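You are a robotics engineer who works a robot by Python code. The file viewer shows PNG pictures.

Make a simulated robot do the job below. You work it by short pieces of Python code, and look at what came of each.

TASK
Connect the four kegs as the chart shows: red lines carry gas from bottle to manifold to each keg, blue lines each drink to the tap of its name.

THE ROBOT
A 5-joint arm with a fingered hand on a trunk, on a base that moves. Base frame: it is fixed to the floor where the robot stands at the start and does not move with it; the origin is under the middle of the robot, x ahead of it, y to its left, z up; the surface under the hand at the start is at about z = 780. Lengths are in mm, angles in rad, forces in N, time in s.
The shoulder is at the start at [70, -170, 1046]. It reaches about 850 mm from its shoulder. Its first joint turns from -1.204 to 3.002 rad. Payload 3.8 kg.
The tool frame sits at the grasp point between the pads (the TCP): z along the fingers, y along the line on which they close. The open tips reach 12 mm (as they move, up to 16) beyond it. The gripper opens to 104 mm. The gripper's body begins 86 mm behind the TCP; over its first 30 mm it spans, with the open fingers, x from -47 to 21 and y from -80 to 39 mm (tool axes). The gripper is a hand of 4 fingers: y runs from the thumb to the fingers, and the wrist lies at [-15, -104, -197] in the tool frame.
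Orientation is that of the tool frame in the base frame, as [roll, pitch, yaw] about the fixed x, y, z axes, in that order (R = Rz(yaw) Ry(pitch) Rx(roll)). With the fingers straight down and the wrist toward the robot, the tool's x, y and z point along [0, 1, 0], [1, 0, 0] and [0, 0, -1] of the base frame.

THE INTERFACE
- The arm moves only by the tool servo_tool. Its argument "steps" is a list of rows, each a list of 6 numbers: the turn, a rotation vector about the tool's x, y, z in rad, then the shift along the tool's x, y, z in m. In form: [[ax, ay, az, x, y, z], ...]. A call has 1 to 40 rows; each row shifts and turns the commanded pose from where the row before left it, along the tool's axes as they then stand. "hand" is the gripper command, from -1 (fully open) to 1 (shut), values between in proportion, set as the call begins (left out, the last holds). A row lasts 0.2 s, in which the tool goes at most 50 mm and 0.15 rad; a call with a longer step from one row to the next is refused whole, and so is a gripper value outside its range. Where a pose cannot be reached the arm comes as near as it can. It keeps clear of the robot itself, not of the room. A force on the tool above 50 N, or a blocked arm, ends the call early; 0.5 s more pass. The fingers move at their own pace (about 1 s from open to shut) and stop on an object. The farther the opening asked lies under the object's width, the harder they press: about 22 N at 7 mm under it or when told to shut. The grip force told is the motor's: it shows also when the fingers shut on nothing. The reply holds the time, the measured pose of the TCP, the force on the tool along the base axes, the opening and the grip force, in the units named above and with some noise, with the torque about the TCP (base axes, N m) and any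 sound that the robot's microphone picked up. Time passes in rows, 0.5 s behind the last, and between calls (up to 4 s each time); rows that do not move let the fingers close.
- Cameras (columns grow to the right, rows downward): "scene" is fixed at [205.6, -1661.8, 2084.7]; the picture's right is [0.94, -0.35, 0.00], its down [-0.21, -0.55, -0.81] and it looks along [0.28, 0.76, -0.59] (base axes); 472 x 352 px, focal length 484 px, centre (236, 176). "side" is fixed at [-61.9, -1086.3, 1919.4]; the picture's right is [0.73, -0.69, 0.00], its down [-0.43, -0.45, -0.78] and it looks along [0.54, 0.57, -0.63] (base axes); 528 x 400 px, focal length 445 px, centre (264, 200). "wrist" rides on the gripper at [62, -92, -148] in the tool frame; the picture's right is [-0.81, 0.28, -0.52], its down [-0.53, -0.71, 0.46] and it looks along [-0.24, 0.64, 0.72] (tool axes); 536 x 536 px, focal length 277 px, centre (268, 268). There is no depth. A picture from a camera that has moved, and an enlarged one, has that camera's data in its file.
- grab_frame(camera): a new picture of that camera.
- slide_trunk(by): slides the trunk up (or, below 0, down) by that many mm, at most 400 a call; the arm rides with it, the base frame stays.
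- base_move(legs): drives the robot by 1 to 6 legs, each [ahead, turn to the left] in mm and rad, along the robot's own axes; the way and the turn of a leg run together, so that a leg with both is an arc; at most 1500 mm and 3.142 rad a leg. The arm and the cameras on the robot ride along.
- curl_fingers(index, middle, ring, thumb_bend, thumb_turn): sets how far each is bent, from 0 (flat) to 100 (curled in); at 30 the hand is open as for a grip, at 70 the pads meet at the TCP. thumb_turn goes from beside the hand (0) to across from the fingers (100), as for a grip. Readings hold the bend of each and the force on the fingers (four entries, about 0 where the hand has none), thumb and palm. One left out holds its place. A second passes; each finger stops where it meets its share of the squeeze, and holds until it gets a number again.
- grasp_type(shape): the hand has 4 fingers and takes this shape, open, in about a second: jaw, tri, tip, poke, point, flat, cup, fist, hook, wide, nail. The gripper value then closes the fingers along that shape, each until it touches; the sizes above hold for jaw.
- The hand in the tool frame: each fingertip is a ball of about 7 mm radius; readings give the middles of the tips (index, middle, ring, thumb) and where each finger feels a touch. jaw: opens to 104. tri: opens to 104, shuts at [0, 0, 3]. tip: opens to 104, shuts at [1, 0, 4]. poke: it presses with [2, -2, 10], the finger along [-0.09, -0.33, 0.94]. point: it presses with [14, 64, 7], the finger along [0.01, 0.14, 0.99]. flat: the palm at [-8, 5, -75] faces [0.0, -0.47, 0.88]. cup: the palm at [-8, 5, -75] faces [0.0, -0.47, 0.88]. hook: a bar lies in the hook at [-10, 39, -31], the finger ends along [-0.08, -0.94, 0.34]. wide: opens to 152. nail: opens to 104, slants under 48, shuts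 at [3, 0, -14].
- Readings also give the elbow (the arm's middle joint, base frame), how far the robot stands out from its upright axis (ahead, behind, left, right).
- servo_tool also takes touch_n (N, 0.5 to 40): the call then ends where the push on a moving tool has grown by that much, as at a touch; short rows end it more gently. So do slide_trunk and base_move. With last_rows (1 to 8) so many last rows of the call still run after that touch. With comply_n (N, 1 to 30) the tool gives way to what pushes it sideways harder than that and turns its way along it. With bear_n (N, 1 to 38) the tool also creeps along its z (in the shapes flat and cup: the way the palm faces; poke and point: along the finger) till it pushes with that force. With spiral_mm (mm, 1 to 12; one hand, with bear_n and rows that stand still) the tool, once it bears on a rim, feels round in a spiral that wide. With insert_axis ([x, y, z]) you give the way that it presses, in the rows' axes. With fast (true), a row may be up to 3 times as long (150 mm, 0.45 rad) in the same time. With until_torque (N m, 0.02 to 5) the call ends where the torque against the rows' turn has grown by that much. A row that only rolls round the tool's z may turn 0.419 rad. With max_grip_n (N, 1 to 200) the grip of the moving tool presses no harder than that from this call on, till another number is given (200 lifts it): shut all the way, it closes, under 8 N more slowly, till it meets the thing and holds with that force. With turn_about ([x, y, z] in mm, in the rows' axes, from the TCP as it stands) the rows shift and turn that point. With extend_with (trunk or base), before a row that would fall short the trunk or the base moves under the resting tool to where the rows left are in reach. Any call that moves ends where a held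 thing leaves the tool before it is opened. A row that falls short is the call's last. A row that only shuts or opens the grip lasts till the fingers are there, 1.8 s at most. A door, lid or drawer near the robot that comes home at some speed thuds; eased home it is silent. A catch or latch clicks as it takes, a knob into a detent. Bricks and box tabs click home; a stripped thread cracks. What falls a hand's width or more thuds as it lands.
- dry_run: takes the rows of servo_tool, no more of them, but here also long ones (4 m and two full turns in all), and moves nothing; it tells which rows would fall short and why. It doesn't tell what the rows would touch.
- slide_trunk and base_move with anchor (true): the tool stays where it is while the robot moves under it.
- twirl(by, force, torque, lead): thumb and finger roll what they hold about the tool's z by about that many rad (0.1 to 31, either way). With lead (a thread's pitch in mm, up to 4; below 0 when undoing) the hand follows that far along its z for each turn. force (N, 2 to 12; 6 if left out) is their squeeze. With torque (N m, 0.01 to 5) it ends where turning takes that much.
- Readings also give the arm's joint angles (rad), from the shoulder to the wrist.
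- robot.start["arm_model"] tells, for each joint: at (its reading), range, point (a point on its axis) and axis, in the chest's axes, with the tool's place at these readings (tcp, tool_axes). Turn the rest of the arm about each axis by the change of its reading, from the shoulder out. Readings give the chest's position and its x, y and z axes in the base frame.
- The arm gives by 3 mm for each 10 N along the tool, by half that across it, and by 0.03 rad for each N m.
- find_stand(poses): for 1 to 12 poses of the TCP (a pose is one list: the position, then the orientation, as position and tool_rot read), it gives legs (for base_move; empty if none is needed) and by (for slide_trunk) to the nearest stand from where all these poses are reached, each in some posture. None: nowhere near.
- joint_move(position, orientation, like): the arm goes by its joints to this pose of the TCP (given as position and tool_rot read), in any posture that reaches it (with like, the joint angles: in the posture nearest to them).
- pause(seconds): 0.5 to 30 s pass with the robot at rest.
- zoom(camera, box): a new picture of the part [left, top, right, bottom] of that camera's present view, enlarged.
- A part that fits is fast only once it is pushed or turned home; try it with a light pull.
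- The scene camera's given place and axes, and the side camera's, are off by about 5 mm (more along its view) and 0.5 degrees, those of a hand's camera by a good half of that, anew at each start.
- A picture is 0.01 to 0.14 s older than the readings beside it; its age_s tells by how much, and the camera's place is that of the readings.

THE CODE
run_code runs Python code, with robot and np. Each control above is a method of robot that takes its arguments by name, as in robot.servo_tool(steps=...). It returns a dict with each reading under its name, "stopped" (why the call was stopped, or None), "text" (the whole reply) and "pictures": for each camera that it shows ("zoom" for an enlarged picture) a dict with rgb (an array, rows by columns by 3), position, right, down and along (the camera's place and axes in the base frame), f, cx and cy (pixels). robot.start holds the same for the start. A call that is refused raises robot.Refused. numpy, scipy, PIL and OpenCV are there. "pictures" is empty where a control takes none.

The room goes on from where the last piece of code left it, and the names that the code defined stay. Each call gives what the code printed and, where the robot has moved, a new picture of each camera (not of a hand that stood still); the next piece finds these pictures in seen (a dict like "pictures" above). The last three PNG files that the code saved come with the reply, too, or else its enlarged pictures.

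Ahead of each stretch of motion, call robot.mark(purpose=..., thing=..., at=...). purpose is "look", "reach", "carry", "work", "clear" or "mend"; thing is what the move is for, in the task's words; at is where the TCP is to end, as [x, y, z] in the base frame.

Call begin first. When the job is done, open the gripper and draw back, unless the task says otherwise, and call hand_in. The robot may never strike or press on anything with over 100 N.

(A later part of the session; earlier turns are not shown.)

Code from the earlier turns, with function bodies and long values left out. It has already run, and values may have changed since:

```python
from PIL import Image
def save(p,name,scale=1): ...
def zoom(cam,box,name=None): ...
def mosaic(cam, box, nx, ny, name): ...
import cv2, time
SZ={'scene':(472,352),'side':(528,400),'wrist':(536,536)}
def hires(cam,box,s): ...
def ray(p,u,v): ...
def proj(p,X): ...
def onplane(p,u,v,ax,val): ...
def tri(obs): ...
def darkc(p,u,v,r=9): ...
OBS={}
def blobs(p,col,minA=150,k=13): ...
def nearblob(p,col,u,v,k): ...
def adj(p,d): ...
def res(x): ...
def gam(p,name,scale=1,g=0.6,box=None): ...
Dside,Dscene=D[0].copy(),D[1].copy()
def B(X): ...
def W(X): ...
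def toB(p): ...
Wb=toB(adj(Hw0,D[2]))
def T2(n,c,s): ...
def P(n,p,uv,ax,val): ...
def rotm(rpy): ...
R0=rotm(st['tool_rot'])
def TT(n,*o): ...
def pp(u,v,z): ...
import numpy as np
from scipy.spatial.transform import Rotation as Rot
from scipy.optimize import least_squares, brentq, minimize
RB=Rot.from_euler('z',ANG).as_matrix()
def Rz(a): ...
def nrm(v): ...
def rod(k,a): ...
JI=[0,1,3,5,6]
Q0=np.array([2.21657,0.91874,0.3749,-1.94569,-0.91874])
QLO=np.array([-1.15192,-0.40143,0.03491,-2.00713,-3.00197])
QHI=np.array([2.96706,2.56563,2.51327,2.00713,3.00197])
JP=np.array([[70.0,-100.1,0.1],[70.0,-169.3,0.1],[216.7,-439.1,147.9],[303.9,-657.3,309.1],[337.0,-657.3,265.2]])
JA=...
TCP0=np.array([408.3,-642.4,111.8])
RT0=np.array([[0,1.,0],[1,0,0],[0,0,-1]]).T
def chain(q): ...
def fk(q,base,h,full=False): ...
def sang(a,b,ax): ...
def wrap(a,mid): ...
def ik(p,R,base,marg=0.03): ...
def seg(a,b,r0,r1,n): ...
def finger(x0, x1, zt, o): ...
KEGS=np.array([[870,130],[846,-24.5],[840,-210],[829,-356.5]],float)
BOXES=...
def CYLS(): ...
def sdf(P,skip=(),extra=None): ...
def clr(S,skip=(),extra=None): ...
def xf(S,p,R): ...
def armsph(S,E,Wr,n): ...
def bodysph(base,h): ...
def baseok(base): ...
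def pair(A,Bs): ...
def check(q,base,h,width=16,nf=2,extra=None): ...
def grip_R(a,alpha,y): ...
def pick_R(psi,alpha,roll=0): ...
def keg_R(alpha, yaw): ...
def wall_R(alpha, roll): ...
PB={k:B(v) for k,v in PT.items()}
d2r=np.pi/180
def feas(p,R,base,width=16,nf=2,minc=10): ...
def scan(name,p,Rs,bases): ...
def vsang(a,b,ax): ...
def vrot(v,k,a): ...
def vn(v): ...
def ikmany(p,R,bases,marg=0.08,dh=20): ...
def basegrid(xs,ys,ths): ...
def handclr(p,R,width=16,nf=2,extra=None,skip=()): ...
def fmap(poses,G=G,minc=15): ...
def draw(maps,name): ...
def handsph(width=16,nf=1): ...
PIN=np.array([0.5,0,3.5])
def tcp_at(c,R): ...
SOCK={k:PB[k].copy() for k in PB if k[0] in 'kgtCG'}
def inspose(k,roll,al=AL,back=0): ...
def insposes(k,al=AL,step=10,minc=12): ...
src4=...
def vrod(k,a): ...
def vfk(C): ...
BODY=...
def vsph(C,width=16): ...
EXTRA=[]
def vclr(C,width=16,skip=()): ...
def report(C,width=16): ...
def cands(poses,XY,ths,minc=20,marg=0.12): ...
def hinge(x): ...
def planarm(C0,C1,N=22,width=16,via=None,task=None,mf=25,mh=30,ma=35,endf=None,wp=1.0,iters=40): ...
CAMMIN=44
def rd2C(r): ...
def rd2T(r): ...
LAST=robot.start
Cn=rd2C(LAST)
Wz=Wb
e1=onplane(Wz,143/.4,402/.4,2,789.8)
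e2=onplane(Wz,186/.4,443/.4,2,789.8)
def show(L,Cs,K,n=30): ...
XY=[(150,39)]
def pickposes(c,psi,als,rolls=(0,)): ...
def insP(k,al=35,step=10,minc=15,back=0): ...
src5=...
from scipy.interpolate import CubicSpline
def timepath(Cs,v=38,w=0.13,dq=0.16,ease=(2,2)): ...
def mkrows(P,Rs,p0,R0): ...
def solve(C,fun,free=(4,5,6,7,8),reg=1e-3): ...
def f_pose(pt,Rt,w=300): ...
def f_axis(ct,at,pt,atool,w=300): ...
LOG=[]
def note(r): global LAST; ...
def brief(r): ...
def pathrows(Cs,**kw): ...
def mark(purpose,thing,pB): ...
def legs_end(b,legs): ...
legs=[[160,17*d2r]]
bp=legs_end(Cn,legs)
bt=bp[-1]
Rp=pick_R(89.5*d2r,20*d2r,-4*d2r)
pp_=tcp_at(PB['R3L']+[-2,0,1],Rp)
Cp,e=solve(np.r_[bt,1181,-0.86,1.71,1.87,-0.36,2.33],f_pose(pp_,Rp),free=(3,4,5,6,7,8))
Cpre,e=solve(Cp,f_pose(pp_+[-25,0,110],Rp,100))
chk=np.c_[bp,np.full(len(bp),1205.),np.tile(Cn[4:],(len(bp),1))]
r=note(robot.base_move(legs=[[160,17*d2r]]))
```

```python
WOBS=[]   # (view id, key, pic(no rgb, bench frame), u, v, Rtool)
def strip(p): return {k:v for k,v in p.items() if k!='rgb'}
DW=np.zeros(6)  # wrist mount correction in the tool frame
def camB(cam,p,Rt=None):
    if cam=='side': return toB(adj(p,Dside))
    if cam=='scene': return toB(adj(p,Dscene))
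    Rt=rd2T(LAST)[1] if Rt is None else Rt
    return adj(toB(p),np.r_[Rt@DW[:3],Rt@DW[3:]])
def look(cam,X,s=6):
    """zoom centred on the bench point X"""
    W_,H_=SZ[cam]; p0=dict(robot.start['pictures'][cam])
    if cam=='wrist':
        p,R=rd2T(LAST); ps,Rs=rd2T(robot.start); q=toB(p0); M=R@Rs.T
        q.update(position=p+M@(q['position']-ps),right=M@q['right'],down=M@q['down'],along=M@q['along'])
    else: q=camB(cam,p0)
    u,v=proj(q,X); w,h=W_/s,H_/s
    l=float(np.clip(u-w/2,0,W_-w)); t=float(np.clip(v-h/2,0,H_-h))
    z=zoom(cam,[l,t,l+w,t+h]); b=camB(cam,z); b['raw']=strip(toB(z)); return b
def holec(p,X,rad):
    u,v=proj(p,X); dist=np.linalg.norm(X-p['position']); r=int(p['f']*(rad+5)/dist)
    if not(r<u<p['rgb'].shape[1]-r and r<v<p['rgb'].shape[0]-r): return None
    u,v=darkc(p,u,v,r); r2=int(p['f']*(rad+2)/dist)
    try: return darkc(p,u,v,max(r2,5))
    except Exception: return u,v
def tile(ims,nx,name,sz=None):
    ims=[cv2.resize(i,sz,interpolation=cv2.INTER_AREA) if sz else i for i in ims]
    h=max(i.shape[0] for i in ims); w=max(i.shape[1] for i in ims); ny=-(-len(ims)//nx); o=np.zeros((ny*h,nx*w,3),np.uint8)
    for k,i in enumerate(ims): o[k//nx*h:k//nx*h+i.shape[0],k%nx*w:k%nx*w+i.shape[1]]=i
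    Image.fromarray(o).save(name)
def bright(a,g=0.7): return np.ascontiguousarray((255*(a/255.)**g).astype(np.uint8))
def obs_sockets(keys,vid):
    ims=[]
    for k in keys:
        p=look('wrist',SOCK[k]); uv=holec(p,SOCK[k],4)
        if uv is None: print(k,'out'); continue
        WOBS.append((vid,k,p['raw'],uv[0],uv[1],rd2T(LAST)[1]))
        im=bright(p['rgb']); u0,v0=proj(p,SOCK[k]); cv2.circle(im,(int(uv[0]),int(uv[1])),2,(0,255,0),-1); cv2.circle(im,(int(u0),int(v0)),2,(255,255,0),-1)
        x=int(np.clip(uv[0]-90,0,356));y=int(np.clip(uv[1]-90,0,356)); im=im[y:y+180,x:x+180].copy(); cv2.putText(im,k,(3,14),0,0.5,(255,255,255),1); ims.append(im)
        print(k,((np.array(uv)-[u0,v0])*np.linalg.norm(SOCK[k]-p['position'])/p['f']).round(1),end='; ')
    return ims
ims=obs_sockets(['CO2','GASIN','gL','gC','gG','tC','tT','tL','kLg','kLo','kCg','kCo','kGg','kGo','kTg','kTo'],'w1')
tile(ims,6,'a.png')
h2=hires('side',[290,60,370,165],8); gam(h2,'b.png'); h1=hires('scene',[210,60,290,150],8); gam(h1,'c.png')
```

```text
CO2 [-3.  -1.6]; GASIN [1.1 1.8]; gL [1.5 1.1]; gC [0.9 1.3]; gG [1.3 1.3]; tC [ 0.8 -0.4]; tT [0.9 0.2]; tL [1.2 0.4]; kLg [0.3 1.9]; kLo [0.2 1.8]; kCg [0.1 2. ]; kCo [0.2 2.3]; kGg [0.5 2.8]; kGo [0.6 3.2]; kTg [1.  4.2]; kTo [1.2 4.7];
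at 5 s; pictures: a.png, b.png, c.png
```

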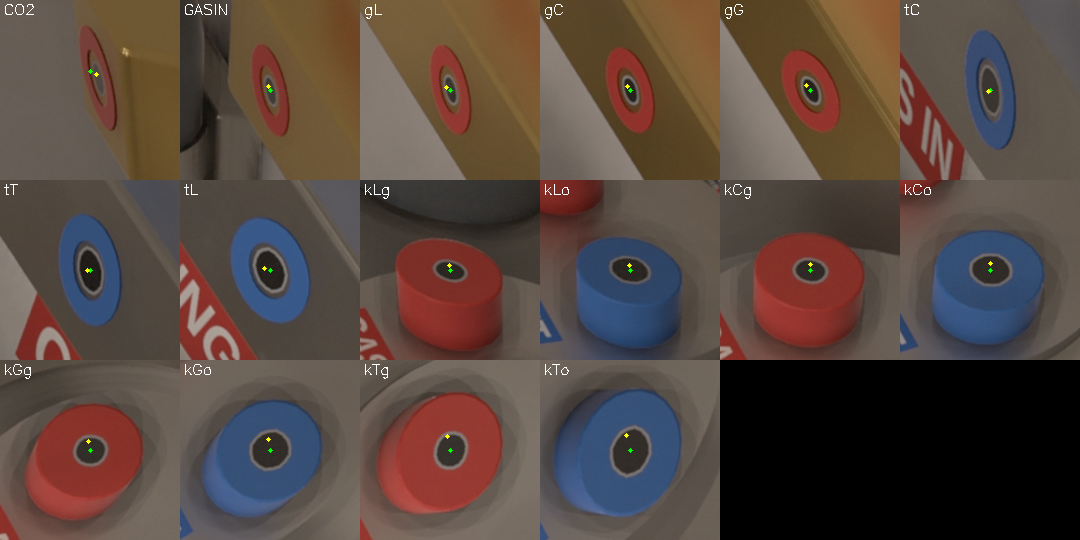

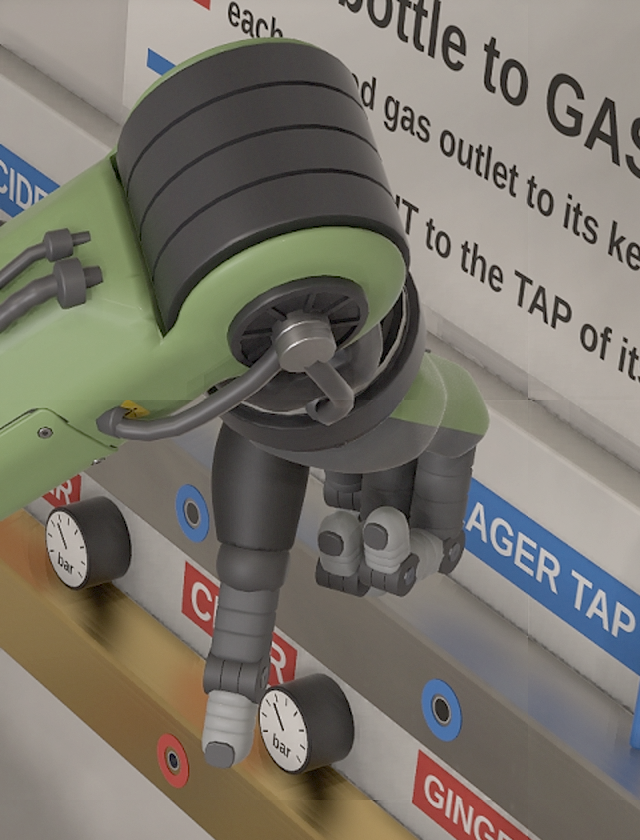

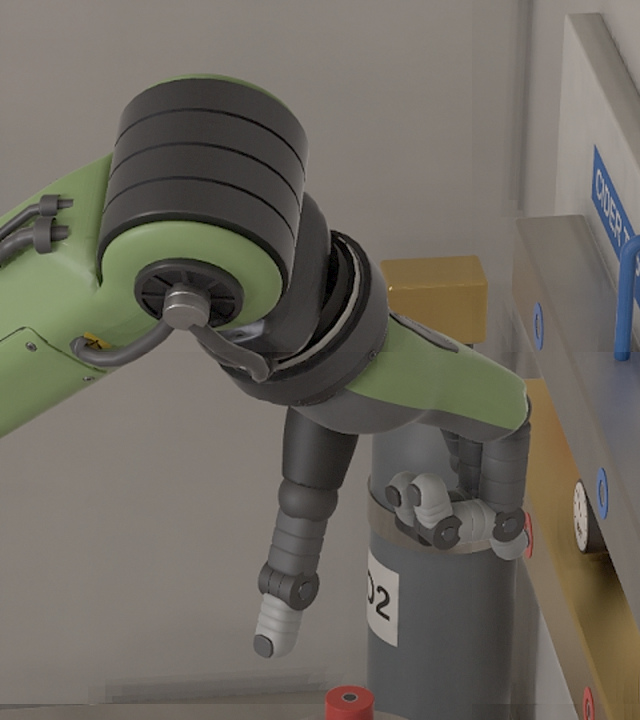

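```python
WOBS=[o for o in WOBS if o[1]!='CO2']
R0b=RB.T@R0
FOBS=[]
for k,os_ in OBS.items():
    for c,p,u,v in os_:
        if c=='w0': WOBS.append(('w0',k,strip(toB(p)),u,v,R0b))
        else: FOBS.append((c,k,strip(p),u,v,1.0 if k[0]=='k' or (c=='side' and k[0] not in 'RB') else 2.5))
def bundle(verbose=True):
    global Dside,Dscene,DW
    keys=list(PB); views=sorted({o[0] for o in WOBS}); nv=len(views)
    def res(x):
        Ds,Dc,Dw=x[:18].reshape(3,6); zs=x[18:23]; V=x[23:23+6*nv].reshape(nv,6); X=dict(zip(keys,x[23+6*nv:].reshape(-1,3))); r=[]
        cache={}
        for c,k,p,u,v,s in FOBS:
            key=(c,p['f'],p['cx'],p['cy'])
            if key not in cache: cache[key]=toB(adj(p,Ds if c=='side' else Dc))
            r+=list((proj(cache[key],X[k])-[u,v])/s)
        RR={}
        for vid,k,p,u,v,Rt in WOBS:
            if vid not in RR:
                d=np.r_[Rt@Dw[:3],Rt@Dw[3:]]+V[views.index(vid)]; RR[vid]=(d[:3],Rot.from_rotvec(d[3:]).as_matrix())
            t,M=RR[vid]; q=dict(p,position=p['position']+t,right=M@p['right'],down=M@p['down'],along=M@p['along'])
            r+=list((proj(q,X[k])-[u,v])/(1.0 if k[0] not in 'RB' else 4))
        for k in keys:
            Xk=X[k]
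            if k[0]=='k': r.append((Xk[2]-zs[0])/0.2)
            elif k[0]=='g' or k=='GASIN': r.append((Xk[2]-zs[1])/0.2)
            elif k[0]=='t': r.append((Xk[2]-zs[2])/0.2)
            elif k[0] in 'RB': r.append((Xk[2]-zs[3])/1.0)
        r+=list(Ds/np.repeat([6,0.009],3))+list(Dc/np.repeat([6,0.009],3))+list(Dw/np.repeat([3,0.006],3))+list((V/np.repeat([0.6,0.002],3)).ravel())
        r.append((zs[3]-ZPLUG[0])/ZPLUG[1]); r.append(zs[4])
        return np.array(r)
    x0=np.r_[Dside,Dscene,DW,991,1084,1203,790,0,np.zeros(6*nv),np.array([PB[k] for k in keys]).ravel()]
    sc=np.r_[np.tile([1,1,1,.002,.002,.002],3),np.ones(5),np.tile([1,1,1,.002,.002,.002],nv),np.ones(3*len(keys))]
    s=least_squares(res,x0,x_scale=sc,loss='soft_l1',max_nfev=30); x=s.x
    Dside,Dscene,DW=[a.copy() for a in x[:18].reshape(3,6)]
    for k,X in zip(keys,x[23+6*nv:].reshape(-1,3)):
        PB[k]=X
        if k in SOCK: SOCK[k]=X.copy()
    cov=np.linalg.inv(s.jac.T@s.jac)
    if verbose:
        print('cost',s.cost,len(s.fun),'DW',DW.round(4),'+-',np.sqrt(np.diag(cov))[12:18].round(4),'z',x[18:22].round(1)); print(x[23:23+6*nv].reshape(nv,6).round(4))
        print({k:SOCK[k].round(1).tolist() for k in SOCK})
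ZPLUG=(788.5,3)
np.set_printoptions(suppress=True,linewidth=200)
bundle()
Cn=rd2C(LAST)
Rp=pick_R(89.5*d2r,20*d2r,-4*d2r); pp_=tcp_at(PB['R3L']+[-2,0,1],Rp); print(PB['R3L'])
for al in (16,20,24):
  for ro in (-2,-4,-6):
    Rp=pick_R(89.5*d2r,al*d2r,ro*d2r)
    Cp,e=solve(np.r_[Cn[:3],1200,-0.78,1.46,1.8,-0.34,2.07],f_pose(tcp_at(PB['R3L']+[-2,0,1],Rp),Rp),free=(3,4,5,6,7,8)); print(al,ro,Cp[3:].round(2),round(e,2),report(Cp,32))
```

```text
cost 4.851110333966259 254 DW [-1.7343  2.8244  2.2722 -0.0049  0.0019  0.0009] +- [2.6014 3.1067 2.4813 0.0031 0.0022 0.0031] z [ 991.6 1083.9 1203.5  789.5]
[[ 0.0149 -0.2056  0.1882  0.0004 -0.0007 -0.0007]
 [ 0.0321  0.1817 -0.2772 -0.0002  0.0002  0.0005]]
{'CO2': [926.0, 410.2, 1091.1], 'GASIN': [965.4, 255.2, 1083.9], 'gL': [965.2, 155.4, 1083.9], 'gC': [964.9, -14.0, 1083.9], 'gG': [964.5, -183.4, 1083.9], 'gT': [964.1, -352.9, 1083.9], 'tC': [964.8, 155.4, 1203.5], 'tT': [964.6, -14.1, 1203.5], 'tL': [964.2, -183.5, 1203.5], 'tG': [963.9, -352.8, 1203.5], 'kLg': [874.1, 155.3, 991.6], 'kLo': [874.1, 103.5, 991.6], 'kCg': [849.7, 0.8, 991.6], 'kCo': [849.6, -51.0, 991.6], 'kGg': [843.6, -184.6, 991.6], 'kGo': [843.5, -236.5, 991.7], 'kTg': [832.0, -331.3, 991.7], 'kTo': [832.0, -383.1, 991.6]}
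[ 746.26267806 -117.78750938  789.54897299]
16 -2 [1197.29   -0.87    1.65    1.82   -0.4     2.24] 0.0 fing 2@0 hand 3@0 arm 99@0 body 296@0 self 273@0 cam 89@0 jlim 0.29
16 -4 [1196.41   -0.83    1.59    1.84   -0.43    2.17] 0.0 fing 1@0 hand 5@0 arm 103@0 body 296@0 self 275@0 cam 89@0 jlim 0.33
16 -6 [1196.94   -0.78    1.52    1.85   -0.45    2.08] 0.0 fing 0@0 hand 8@0 arm 108@0 body 296@0 self 275@0 cam 89@0 jlim 0.37
20 -2 [1198.98   -0.82    1.57    1.79   -0.32    2.2 ] 0.0 fing 1@0 hand 0@0 arm 95@0 body 296@0 self 276@0 cam 89@0 jlim 0.33
20 -4 [1200.13   -0.78    1.51    1.8    -0.34    2.13] 0.0 fing 1@0 hand 3@0 arm 100@0 body 296@0 self 275@0 cam 89@0 jlim 0.37
20 -6 [1202.86   -0.74    1.44    1.8    -0.36    2.04] 0.0 fing 0@0 hand 5@0 arm 105@0 body 296@0 self 271@0 cam 89@0 jlim 0.41
24 -2 [1201.03   -0.78    1.5     1.75   -0.23    2.17] 0.0 fing -0@0 hand -2@0 arm 93@0 body 296@0 self 274@0 cam 89@0 jlim 0.37
24 -4 [1203.84   -0.75    1.44    1.75   -0.25    2.1 ] 0.0 fing 1@0 hand 1@0 arm 97@0 body 296@0 self 272@0 cam 89@0 jlim 0.40
24 -6 [1208.25   -0.71    1.37    1.75   -0.26    2.01] 0.0 fing 0@0 hand 3@0 arm 102@0 body 296@0 self 268@0 cam 89@0 jlim 0.44
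at 5 s; pictures: none, as the robot has not moved
```

```python
def update_env():
    global KEGS
    KEGS=np.array([(SOCK['k%sg'%c][:2]+SOCK['k%so'%c][:2])/2 for c in 'LCGT'])
update_env(); BOXES[1,0]=1020; BOXES[4:,0:2]+=4.3; BOXES[0,1]=1030
def descent(Cg,offs,w=100):
    """configs whose pinch point lies at the offsets from that of Cg, turned as little as can be"""
    pg,Rg=[x[0] for x in vfk(Cg)[:2]]; cg=pg+Rg@PIN; out=[]; C=Cg
    for o in offs:
        C,e=solve(C,lambda p,R:np.r_[10*(p+R@PIN-cg-o),w*Rot.from_matrix(R@Rg.T).as_rotvec()]); out.append(C)
    return np.array(out)
def pickcfg(C,c,psi,al0,ro0,wa=1,wr=2):
    """pinch at c, plug heading psi; slant and roll as near the wish as the five joints allow"""
    a=np.array([np.cos(psi),np.sin(psi),0])
    def f(p,R):
        al=np.arctan2(R[:,2]@a,R[:,0]@a); ro=-np.arcsin(R[2,1])
        return np.r_[10*(p+R@PIN-c),3000*(R[:,1]@a),wa*(al/d2r-al0),wr*(ro/d2r-ro0)]
    C,e=solve(C,f); p,R=[x[0] for x in vfk(C)[:2]]
    return C,np.arctan2(R[:,2]@a,R[:,0]@a)/d2r,-np.arcsin(R[2,1])/d2r,np.linalg.norm(p+R@PIN-c),np.arcsin(R[:,1]@a)/d2r
Cg,*inf=pickcfg(np.r_[Cn[:4],-0.74,1.44,1.8,-0.36,2.04],PB['R3L']+[-2,0,1],89.5*d2r,20,-6); print(Cg,inf)
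dd=descent(Cg,[np.array([-0.25*z,0,z]) for z in (0,5,10,20,30,45,60)])
Rg=vfk(Cg)[1][0]
for C in dd: print(C[4:].round(2),(Rot.from_matrix(vfk(C)[1][0]@Rg.T).as_rotvec()/d2r).round(1),report(C,34))
Cpre=dd[-1]
task=lambda p,R,s:np.c_[1.0*hinge(p[:,0]-(826-100*np.minimum(1,s*4)))]
path,cost=planarm(Cn,Cpre,N=26,width=60,mf=70,mh=80,ma=90,task=task,via=[[1.3,1.1,1.3,-1.6,0.1],[0.3,1.3,2.0,-1.4,1.1]])
p,R,S,E,Wr=vfk(path)[:5]; print(report(path,60)); print(np.c_[p,E,path[:,4:]*100].round().astype(int)[::2])
rows,Ct=pathrows(path); print(len(rows)); r=robot.dry_run(steps=rows); print(r['text']); pe,Re=[x[0] for x in vfk(Cpre)[:2]]; print([W(pe+Re@np.array(t)).round() for t in LAST['fingertips']])
```

```text
[ 142.44339341   58.92690111    0.54863721 1204.2          -0.73287679    1.41940269    1.79362306   -0.34535594    2.02623285] [np.float64(20.602135731718587), np.float64(-6.219451283111456), np.float64(0.0064322265676722765), np.float64(1.7197519220363297e-05)]
[-0.73  1.42  1.79 -0.35  2.03] [0. 0. 0.] fing 0@0 hand 9@0 arm 108@0 body 296@0 self 270@0 cam 89@0 jlim 0.42
[-0.79  1.52  1.83 -0.41  2.12] [-2.3  1.5 -1.2] fing 6@0 hand 10@0 arm 110@0 body 296@0 self 275@0 cam 89@0 jlim 0.36
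[-0.8   1.55  1.89 -0.54  2.15] [-5.3  0.5 -3.8] fing 10@0 hand 16@0 arm 122@0 body 296@0 self 276@0 cam 89@0 jlim 0.35
[-0.8   1.56  1.98 -0.72  2.16] [-8.9 -1.8 -7.4] fing 19@0 hand 27@0 arm 140@0 body 296@0 self 276@0 cam 89@0 jlim 0.35
[-0.79  1.57  2.04 -0.85  2.16] [-11.2  -3.6 -10. ] fing 28@0 hand 35@0 arm 155@0 body 296@0 self 276@0 cam 89@0 jlim 0.36
[-0.78  1.57  2.11 -1.01  2.15] [-13.8  -6.1 -13. ] fing 38@0 hand 46@0 arm 169@0 body 296@0 self 276@0 cam 89@0 jlim 0.37
[-0.76  1.58  2.17 -1.13  2.14] [-15.8  -8.2 -15.4] fing 44@0 hand 55@0 arm 178@0 body 296@0 self 275@0 cam 89@0 jlim 0.34
fing 39@25 hand 55@25 arm 178@25 body 296@0 self 228@21 cam 42@0 jlim 0.06
[[ 826 -276 1317  556 -203 1352  222   92   38 -195  -92]
 [ 815 -336 1356  576 -205 1306  197   98   90 -195  -68]
 [ 783 -358 1383  581 -221 1253  169  107  136 -195  -52]
 [ 752 -344 1392  567 -249 1209  138  118  173 -195  -41]
 [ 737 -306 1381  543 -277 1186  108  129  199 -195  -31]
 [ 737 -260 1349  522 -298 1179   79  138  219 -195  -20]
 [ 742 -217 1297  507 -311 1179   51  143  233 -195   -5]
 [ 745 -187 1225  500 -316 1174   26  145  241 -195   18]
 [ 744 -172 1143  493 -320 1162    4  144  243 -194   49]
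 [ 740 -155 1062  484 -325 1151  -17  143  244 -185   86]
 [ 725 -131  990  475 -330 1149  -37  143  244 -172  125]
 [ 703 -116  925  470 -335 1155  -56  145  242 -156  164]
 [ 715 -115  874  478 -332 1173  -71  153  227 -130  198]]
32
every row is in reach
fingertips at the last pose, as now bent (base frame): [[725.0, -322.0, 869.0], [654.0, -300.0, 897.0], [642.0, -313.0, 903.0], [625.0, -269.0, 836.0]]
[array([ 725., -325.,  867.]), array([ 653., -302.,  897.]), array([ 642., -315.,  901.]), array([ 624., -272.,  835.])]
at 5 s; pictures: scene, wrist, side
```

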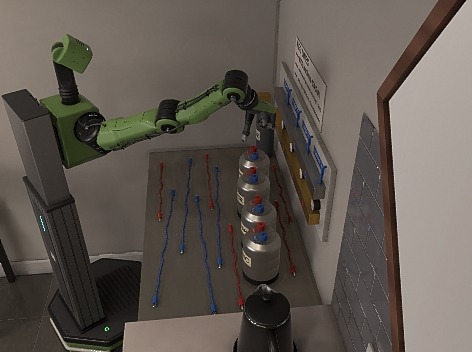

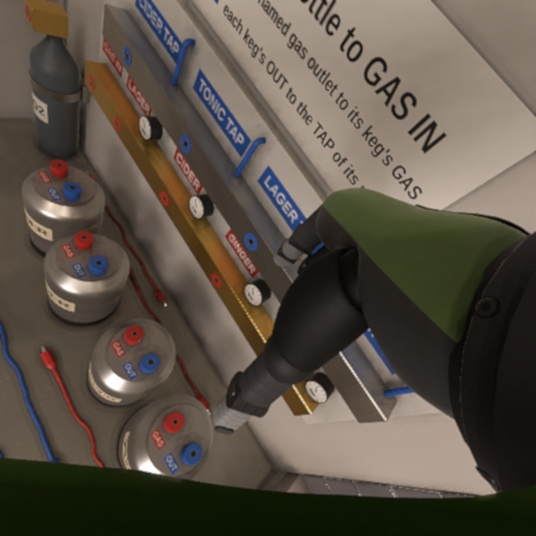

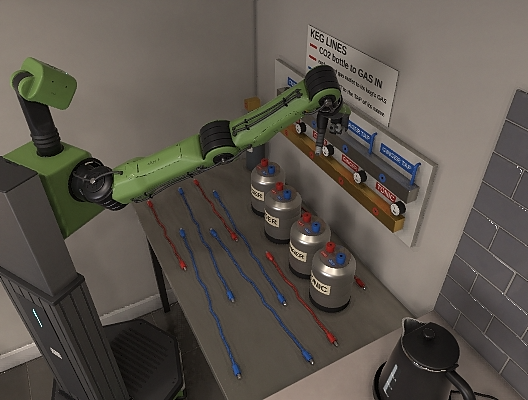

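```python
task=lambda p,R,s:np.c_[1.0*hinge(p[:,0]-835)]
path,cost=planarm(Cn,Cpre,N=26,width=50,mf=65,mh=75,ma=90,task=task)
p,R,S,E,Wr=vfk(path)[:5]; print(report(path,40)); print(np.c_[p,E,path[:,4:]*100].round().astype(int)[::3])
def hw(w): return float(1-w/52.)
def go(path,hand=None,check=True,tp={},**kw):
    rows,Ct=pathrows(path,**tp)
    if check:
        d=robot.dry_run(steps=rows[:40])
        if 'every row is in reach' not in d['text']: print('NOT RUN',d['text']); return None
    if hand is not None: kw['hand']=hand
    for i in range(0,len(rows),40):
        r=note(robot.servo_tool(steps=rows[i:i+40],**kw)); brief(r)
        if r['stopped']: break
    pe,Re=[x[0] for x in vfk(path[-1])[:2]]; p,R=rd2T(r)
    print('   rows',len(rows),'miss',(p-pe).round(1),(Rot.from_matrix(R@Re.T).as_rotvec()/d2r).round(2),'dq',(rd2C(r)-path[-1])[3:].round(3))
    return r
mark('reach','plug of the red line for the GINGER keg',vfk(Cg)[0][0])
r=go(path,hw(34))
print(r['text'])
```

```text
fing 43@25 hand 55@25 arm 178@25 body 296@0 self 238@0 cam 42@0 jlim 0.06
[[ 826 -276 1317  556 -203 1352  222   92   38 -195  -92]
 [ 841 -302 1285  586 -192 1297  190   95   69 -195  -73]
 [ 847 -311 1256  599 -191 1232  156   98  102 -195  -52]
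 [ 847 -296 1227  592 -204 1169  120  102  135 -195  -21]
 [ 841 -262 1190  568 -229 1121   86  107  166 -195   22]
 [ 836 -221 1147  533 -263 1096   51  114  193 -188   73]
 [ 823 -173 1095  497 -301 1105   15  126  214 -175  123]
 [ 772 -122 1019  477 -327 1138  -24  139  234 -167  170]
 [ 719 -108  899  478 -332 1172  -65  152  232 -139  207]]
t 11.1 stop None | p [ 729.5 -116.9  853.1] F [-0.3  0.7 -0.5] T [0.0, -0.01, -0.02] w 33.2 gf 0.0 | base [144.3  60. ] 31.44 h 1204.4 q [-0.773  1.592  2.176 -1.138  2.164] | model err [-0.4  0.1 -1.3] [0.    0.002 0.003]
    {"joints allow a turn about the tool's z of": [0.0, 0.0]}
   rows 27 miss [ 1.3  1.3 -0.6] [ 0.06  0.08 -0.1 ] dq [ 0.2   -0.011  0.017  0.002 -0.005  0.023]
time_s: 11.1
position: [676.4, -297.1, 853.1]
tool_rot: [2.858, -0.095, 1.113]
ft_force: [-0.1, 0.8, -0.5]
ft_torque: [0.0, -0.01, -0.02]
grip_width: 33.2
gripper_force: 0.0
shape: tip
bend: [56.0, 93.0, 95.0, 57.0, 100.0]
finger forces: [0.1, 0.0, 0.0, 0.0, 0.1, 0.0]
fingertips: [[0.1, 24.0, 3.7], [-9.1, -4.3, -47.1], [-25.1, -7.3, -54.5], [-1.4, -24.5, 3.4]]
joint angles: [-0.773, 1.592, 0.0, 2.176, 0.0, -1.138, 2.164]
elbow: [391.4, -436.2, 1190.2]
joints allow a turn about the tool's z of: [0.0, 0.0]
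trunk travel left (down, up): [-657.0, 283.0]
robot x, y, heading: [153.8, 20.3, 0.295]
stands out: [440.0, 272.0, 309.0, 576.0]
chest position: [154.8, 21.7, 1204.4]
chest axes: [[0.9571, 0.2896, -0.0001], [-0.2896, 0.9571, 0.0003], [0.0002, -0.0003, 1.0]]
at 11 s; pictures: scene, wrist, side
```

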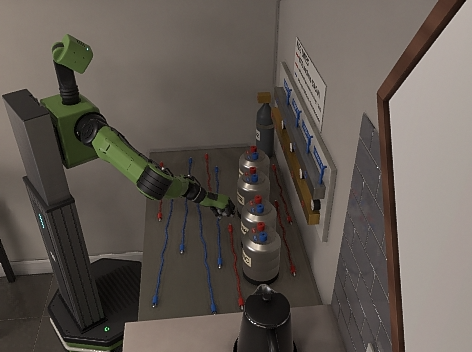

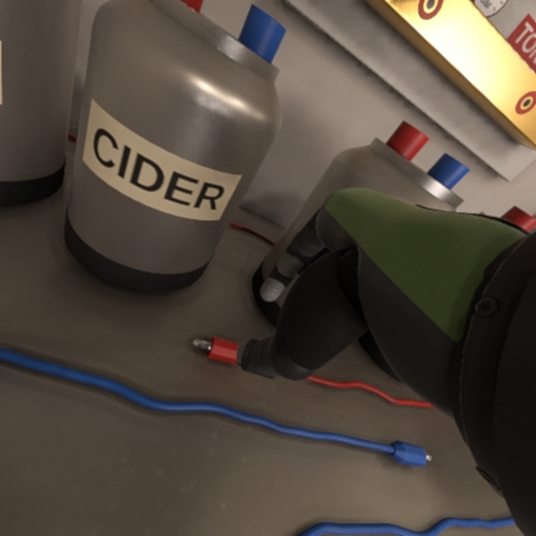

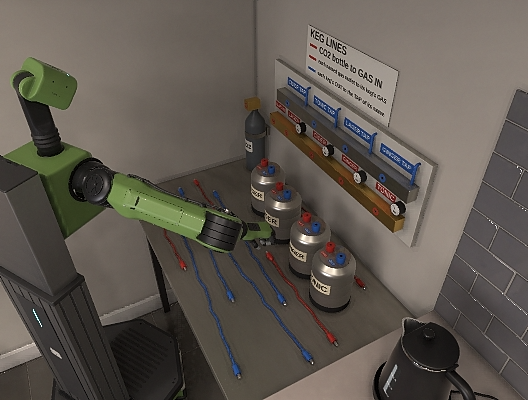

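```python
PL=dict(front=13.3,rear=-13.3,cone=-21.5,tip=25.3,r=8.3,rs={'r':2.6,'b':3.6})
def perp(a):
    a=nrm(a); u=nrm(np.cross(a,[0,0,1.]) if abs(a[2])<0.9 else np.cross(a,[1.,0,0])); return u,np.cross(a,u)
def circ(c,a,s,r,n=24):
    u,v=perp(a); t=np.linspace(0,2*np.pi,n,endpoint=False)[:,None]; return c+s*nrm(a)+r*(np.cos(t)*u+np.sin(t)*v)
def poly(im,p,P,col,closed=True):
    uv=proj(p,P)-0.5; cv2.polylines(im,[np.round(uv*16).astype(np.int32)],closed,col,1,cv2.LINE_AA,4)
def hullp(im,p,P,col):
    uv=(proj(p,P)-0.5).astype(np.float32); h=cv2.convexHull(uv)[:,0]; cv2.polylines(im,[np.round(h*16).astype(np.int32)],True,col,1,cv2.LINE_AA,4)
def drawplug(im,p,c,a,col='r'):
    hullp(im,p,np.vstack([circ(c,a,PL['front'],PL['r']),circ(c,a,PL['rear'],PL['r']),circ(c,a,PL['cone'],4.3)]),(0,255,0))
    hullp(im,p,np.vstack([circ(c,a,PL['front'],PL['rs'][col]),circ(c,a,PL['tip'],PL['rs'][col])]),(255,255,0))
def drawtips(im,p):
    pt,R=rd2T(LAST)
    for t in (LAST['fingertips'][0],LAST['fingertips'][3]):
        X=pt+R@np.array(t); u,v=proj(p,X)-0.5; cv2.circle(im,(int(u*16),int(v*16)),int(16*7*p['f']/((X-p['position'])@p['along'])),(0,255,255),1,cv2.LINE_AA,4)
def hd(psi): return np.array([np.cos(psi),np.sin(psi),0])
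c=PB['R3L']; a=hd(89.5*d2r)
V=[look('wrist',c,6),look('side',c,10),look('scene',c,10)]
ims=[]
for p in V:
    im=bright(p['rgb']); drawplug(im,p,c,a); drawtips(im,p); ims.append(im)
tile(ims,3,'a.png')
h1=hires('scene',[150,160,260,240],7); gam(h1,'b.png'); h2=hires('side',[190,190,310,280],7); gam(h2,'c.png')
```

```text
at 11 s; pictures: a.png, b.png, c.png
```

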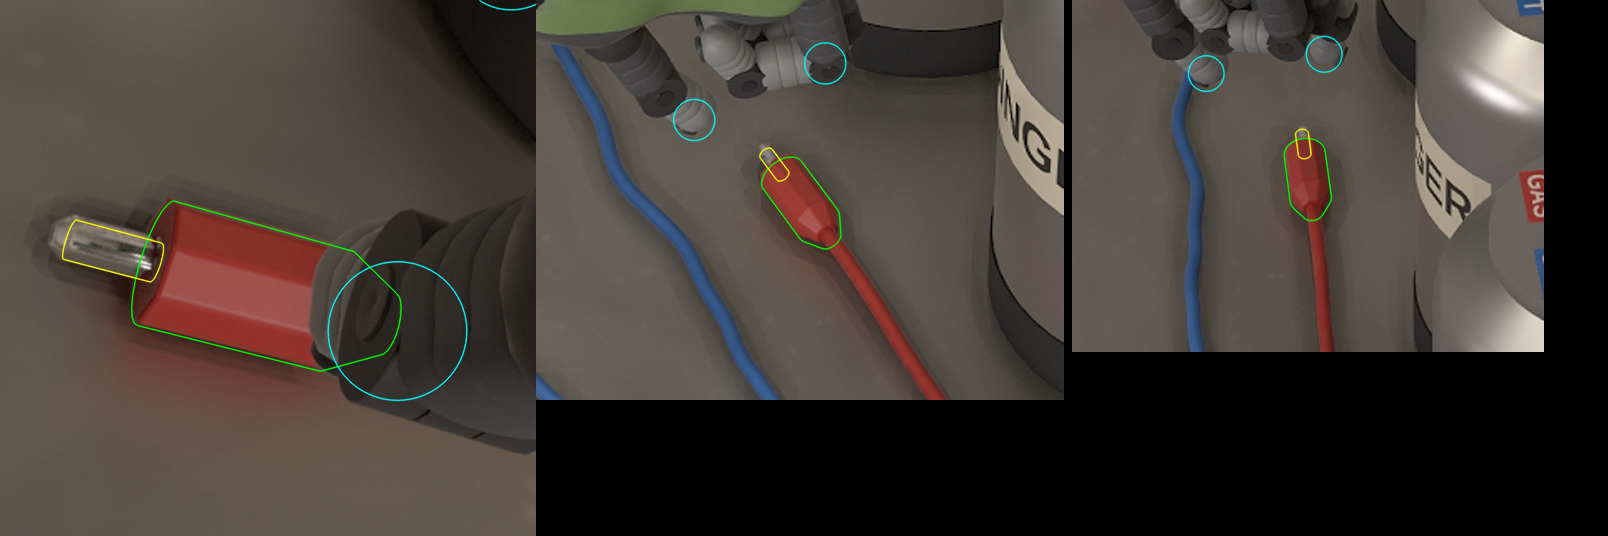

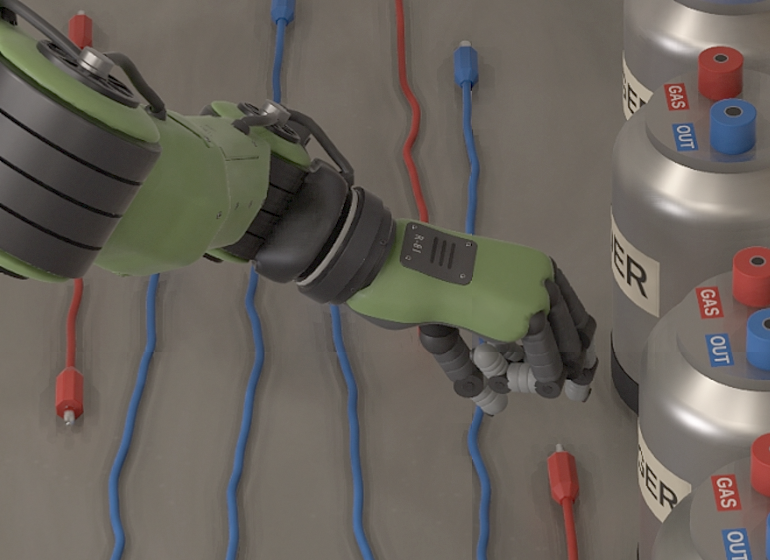

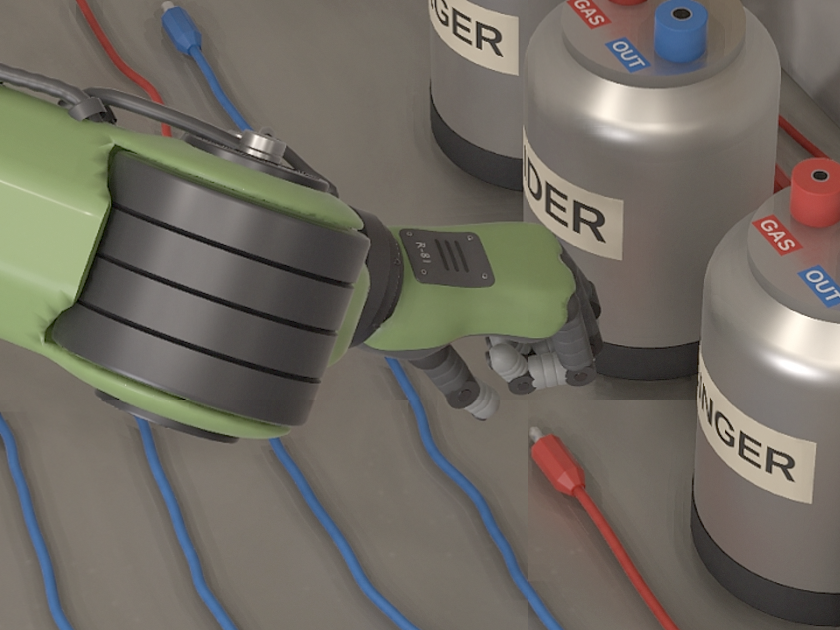

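```python
BASE_I=len(LOG)-2; TRUNK_I=len(LOG)-2
def state():
    """base and trunk height averaged since they last moved; joints fitted to the TCP reading"""
    Cs=np.array([rd2C(r) for r in LOG[BASE_I:]]); P=np.array([rd2T(r)[0] for r in LOG[BASE_I:]])
    C=rd2C(LAST); C[2]=Cs[:,2].mean(); Cs2=Cs.copy(); Cs2[:,2]=C[2]
    e=P-vfk(Cs2)[0]; est=Cs[:,[0,1,3]]+e
    f=np.array([np.linalg.norm(r['ft_force'])<3 for r in LOG[BASE_I:]])
    wt=f*0.7**np.arange(len(f))[::-1]+1e-6*0.7**np.arange(len(f))[::-1]
    m=0.75*est+0.25*Cs[:,[0,1,3]]
    C[:2]=(m[:,:2]*wt[:,None]).sum(0)/wt.sum(); k=max(TRUNK_I-BASE_I,0); C[3]=(m[k:,2]*wt[k:]).sum()/wt[k:].sum()
    return C
Cn=state(); print(Cn.round(2),vfk(Cn)[0]-rd2T(LAST)[0])
PIN=np.array([-0.5,0,3.7])
Cg,*inf=pickcfg(np.r_[Cn[:4],Cg[4:]],PB['R3L']+[-1.5,0,1.1],89.5*d2r,20,-4,wa=0.7,wr=3); print(Cg,np.round(inf,2),report(Cg,26))
def approach(Cn,Cg,fr=(0.75,0.5,0.3,0.15,0.06)):
    pn,Rn=[x[0] for x in vfk(Cn)[:2]]; pg,Rg=[x[0] for x in vfk(Cg)[:2]]; d=pn+Rn@PIN-pg-Rg@PIN
    dd=descent(Cg,[np.array([d[0]*f**1.5,d[1]*f**1.5,d[2]*f]) for f in fr[::-1]])[::-1]
    return np.vstack([Cn,dd,Cg])
path=approach(Cn,Cg); print(path[:,4:].round(2),report(path,26))
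r=go(path,hw(26),tp=dict(v=12,w=0.07),touch_n=4)
print(r['fingertips'],r['finger forces'])
V=[look('wrist',c,4),look('side',c,10),look('scene',c,10)]
ims=[]
for p in V:
    im=bright(p['rgb']); drawplug(im,p,c,a); drawtips(im,p); ims.append(im)
tile(ims,3,'a.png')
```

```text
[ 143.53   59.37    0.55 1203.7    -0.77    1.59    2.18   -1.14    2.16] [[-0.38270622 -0.83026823  0.62860814]]
[ 143.52842168   59.37274677    0.54869954 1203.701332     -0.75796818    1.45829421    1.77249807   -0.29014523    2.09686407] [22.41 -4.2   0.02 -0.  ] fing 2@0 hand 5@0 arm 102@0 body 296@0 self 272@0 cam 89@0 jlim 0.39
[[-0.77  1.59  2.18 -1.14  2.16]
 [-0.78  1.58  2.11 -1.    2.18]
 [-0.8   1.58  2.03 -0.85  2.19]
 [-0.81  1.57  1.96 -0.69  2.19]
 [-0.81  1.57  1.88 -0.52  2.2 ]
 [-0.81  1.54  1.8  -0.34  2.18]
 [-0.76  1.46  1.77 -0.29  2.1 ]] fing 2@6 hand 5@5 arm 102@5 body 296@0 self 272@6 cam 89@4 jlim 0.34
t 14.3 stop None | p [ 743.5 -117.9  795.3] F [-0.1 -0.2  0.8] T [0.0, 0.01, -0.04] w 25.7 gf 0.1 | base [144.1  60. ] 31.45 h 1204.8 q [-0.761  1.463  1.773 -0.29   2.1  ] | model err [-1.4  0.1 -0.1] [0.003 0.002 0.001]
    {"joints allow a turn about the tool's z of": [0.0, 0.0]}
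   rows 10 miss [-1.   0.8  1. ] [0.05 0.2  0.18] dq [ 1.099 -0.003  0.005  0.001  0.     0.003]
[[0.0, 19.0, 4.1], [-9.1, -4.3, -47.1], [-25.1, -7.3, -54.5], [0.1, -21.5, 2.5]] [0.1, 0.1, 0.0, 0.1, 0.1, 0.1]
at 14 s; pictures: scene, wrist, side, a.png
```

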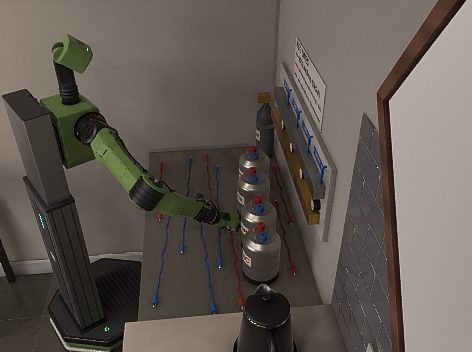

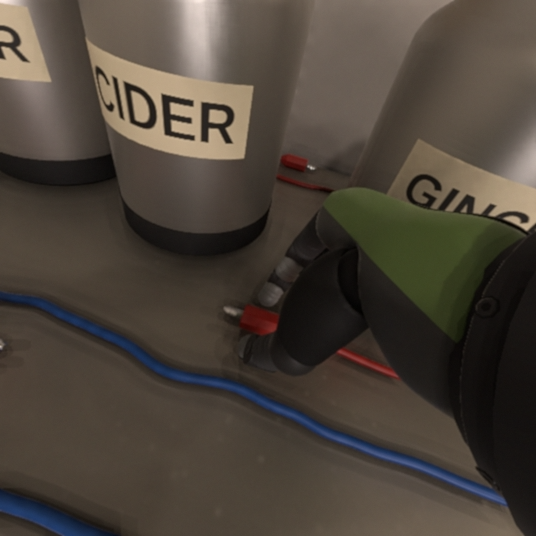

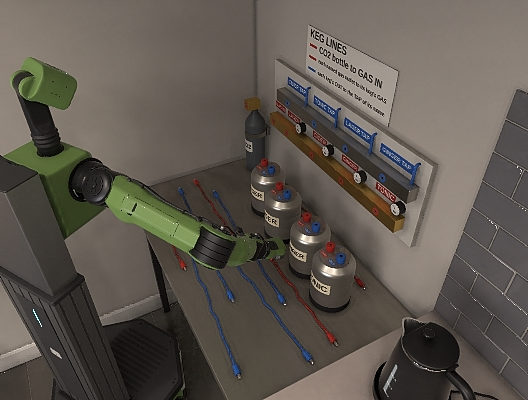

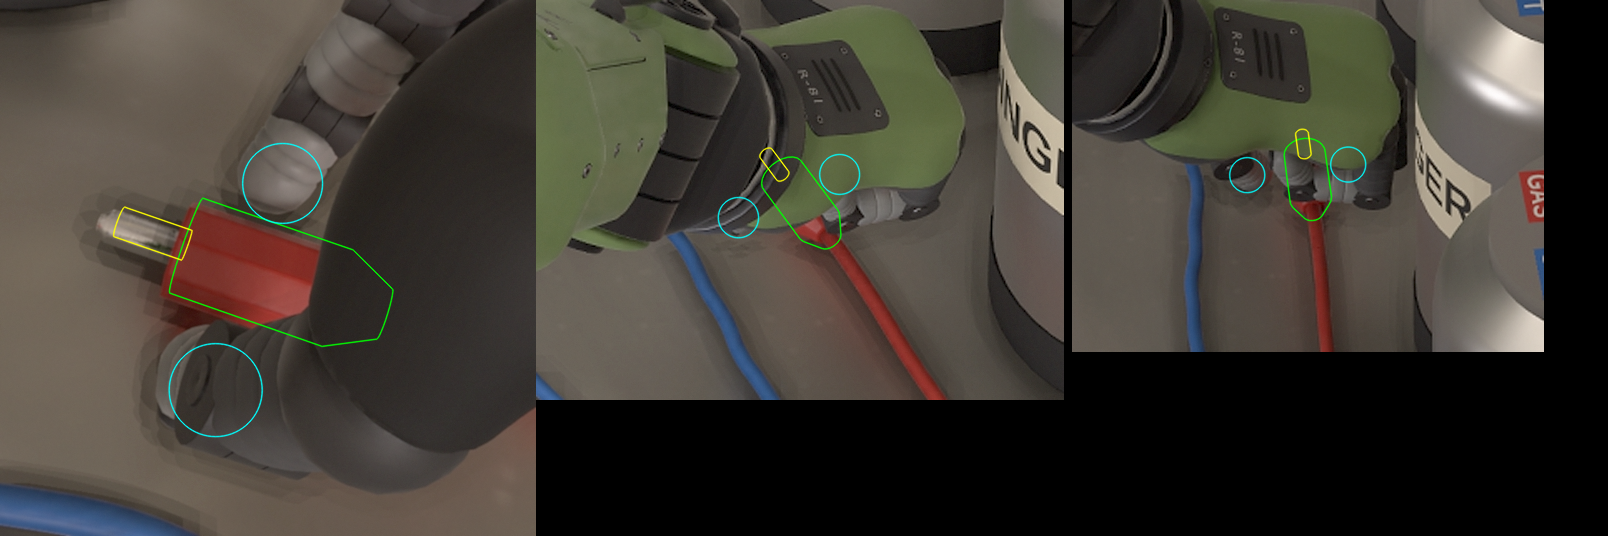

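```python
Cn=state(); print(Cn.round(2))
pn,Rn=[x[0] for x in vfk(Cn)[:2]]; print(pn+Rn@PIN)
Cg2,*inf=pickcfg(Cn,PB['R3L']+[-1.0,0.5,0.0],89.5*d2r,22,-3,wa=0.7,wr=3); print(Cg2,np.round(inf,2),report(Cg2,26))
r=go(np.array([Cn,Cg2]),tp=dict(v=1,w=0.02),touch_n=2.5); print(r['finger forces'])
r=note(robot.servo_tool(steps=[[0]*6],hand=1)); brief(r); print(r['text'])
V=[look('wrist',c,4),look('side',c,10),look('scene',c,10)]
ims=[]
for p in V:
    im=bright(p['rgb']); drawplug(im,p,c,a); drawtips(im,p); ims.append(im)
tile(ims,3,'a.png')
```

```text
[ 143.32   59.71    0.55 1204.16   -0.76    1.46    1.77   -0.29    2.1 ]
[ 744.32720397 -117.46632123  791.17737388]
[ 143.31508282   59.71232237    0.54875223 1204.16224389   -0.7379406     1.42027113    1.72672519   -0.19910069    2.10065635] [26.19 -3.62  0.04 -0.  ] fing 1@0 hand 2@0 arm 98@0 body 295@0 self 270@0 cam 89@0 jlim 0.41
t 15.4 stop stopped in row 3: the force on the tool changed by as much as was asked; the commanded pose now lies on the row's line, as far along as the tool got | p [ 743.8 -118.8  793. ] F [ 0.2 -0.4  0.8] T [0.0, 0.03, 0.01] w 25.4 gf 0.1 | base [144.1  60.1] 31.45 h 1204.8 q [-0.759  1.457  1.768 -0.279  2.1  ] | model err [-0.6 -0.8 -1.8] [-0.002 -0.001 -0.001]
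    {'touch': [None, None, None, [-5.3, -23.1, 11.4]], "joints allow a turn about the tool's z of": [0.0, 0.0], 'stopped in row 3': "the force on the tool changed by as much as was asked; the commanded pose now lies on the row's line, as far along as the tool got"}
   rows 6 miss [-1.2 -0.3 -0.1] [-3.49 -0.4  -0.21] dq [ 0.638 -0.021  0.037  0.041 -0.08  -0.001]
[0.0, 0.1, 0.0, 0.1, 1.3, 0.0]
t 17.0 stop None | p [ 743.9 -117.2  793.8] F [-1.2 -0.2  0.3] T [-0.02, -0.03, 0.0] w 11.2 gf 9.8 | base [144.2  60. ] 31.45 h 1204.8 q [-0.756  1.45   1.765 -0.271  2.098] | model err [-0.2  0.4 -0.5] [-0.001 -0.002  0.003]
    {'mean force': [0.2, -0.03, 0.55], 'touch': [[0.9, 7.4, 3.9], None, None, [0.2, -8.2, 3.2]], "joints allow a turn about the tool's z of": [0.0, 0.0]}
time_s: 17.0
position: [690.3, -301.0, 793.8]
tool_rot: [3.065, -0.403, 1.341]
ft_force: [-1.2, 0.1, 0.3]
mean force: [0.2, -0.03, 0.55]
ft_torque: [-0.02, -0.03, 0.0]
grip_width: 11.2
gripper_force: 9.8
shape: tip
bend: [66.0, 98.0, 100.0, 65.0, 100.0]
finger forces: [9.5, 0.0, 0.0, 0.1, 9.5, 0.0]
fingertips: [[1.2, 12.2, 4.0], [-9.3, -4.3, -54.3], [-24.8, -7.0, -63.0], [0.0, -12.7, 2.7]]
touch: [[0.9, 7.4, 3.9], -, -, [0.2, -8.2, 3.2]]
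joint angles: [-0.756, 1.45, 0.0, 1.765, 0.0, -0.271, 2.098]
elbow: [359.6, -445.7, 1154.6]
joints allow a turn about the tool's z of: [0.0, 0.0]
trunk travel left (down, up): [-657.0, 283.0]
robot x, y, heading: [153.8, 20.3, 0.295]
stands out: [451.0, 272.0, 309.0, 568.0]
chest position: [154.7, 21.7, 1204.8]
chest axes: [[0.9571, 0.2897, 0.0], [-0.2897, 0.9571, 0.0003], [0.0001, -0.0003, 1.0]]
at 17 s; pictures: scene, wrist, side, a.png
```

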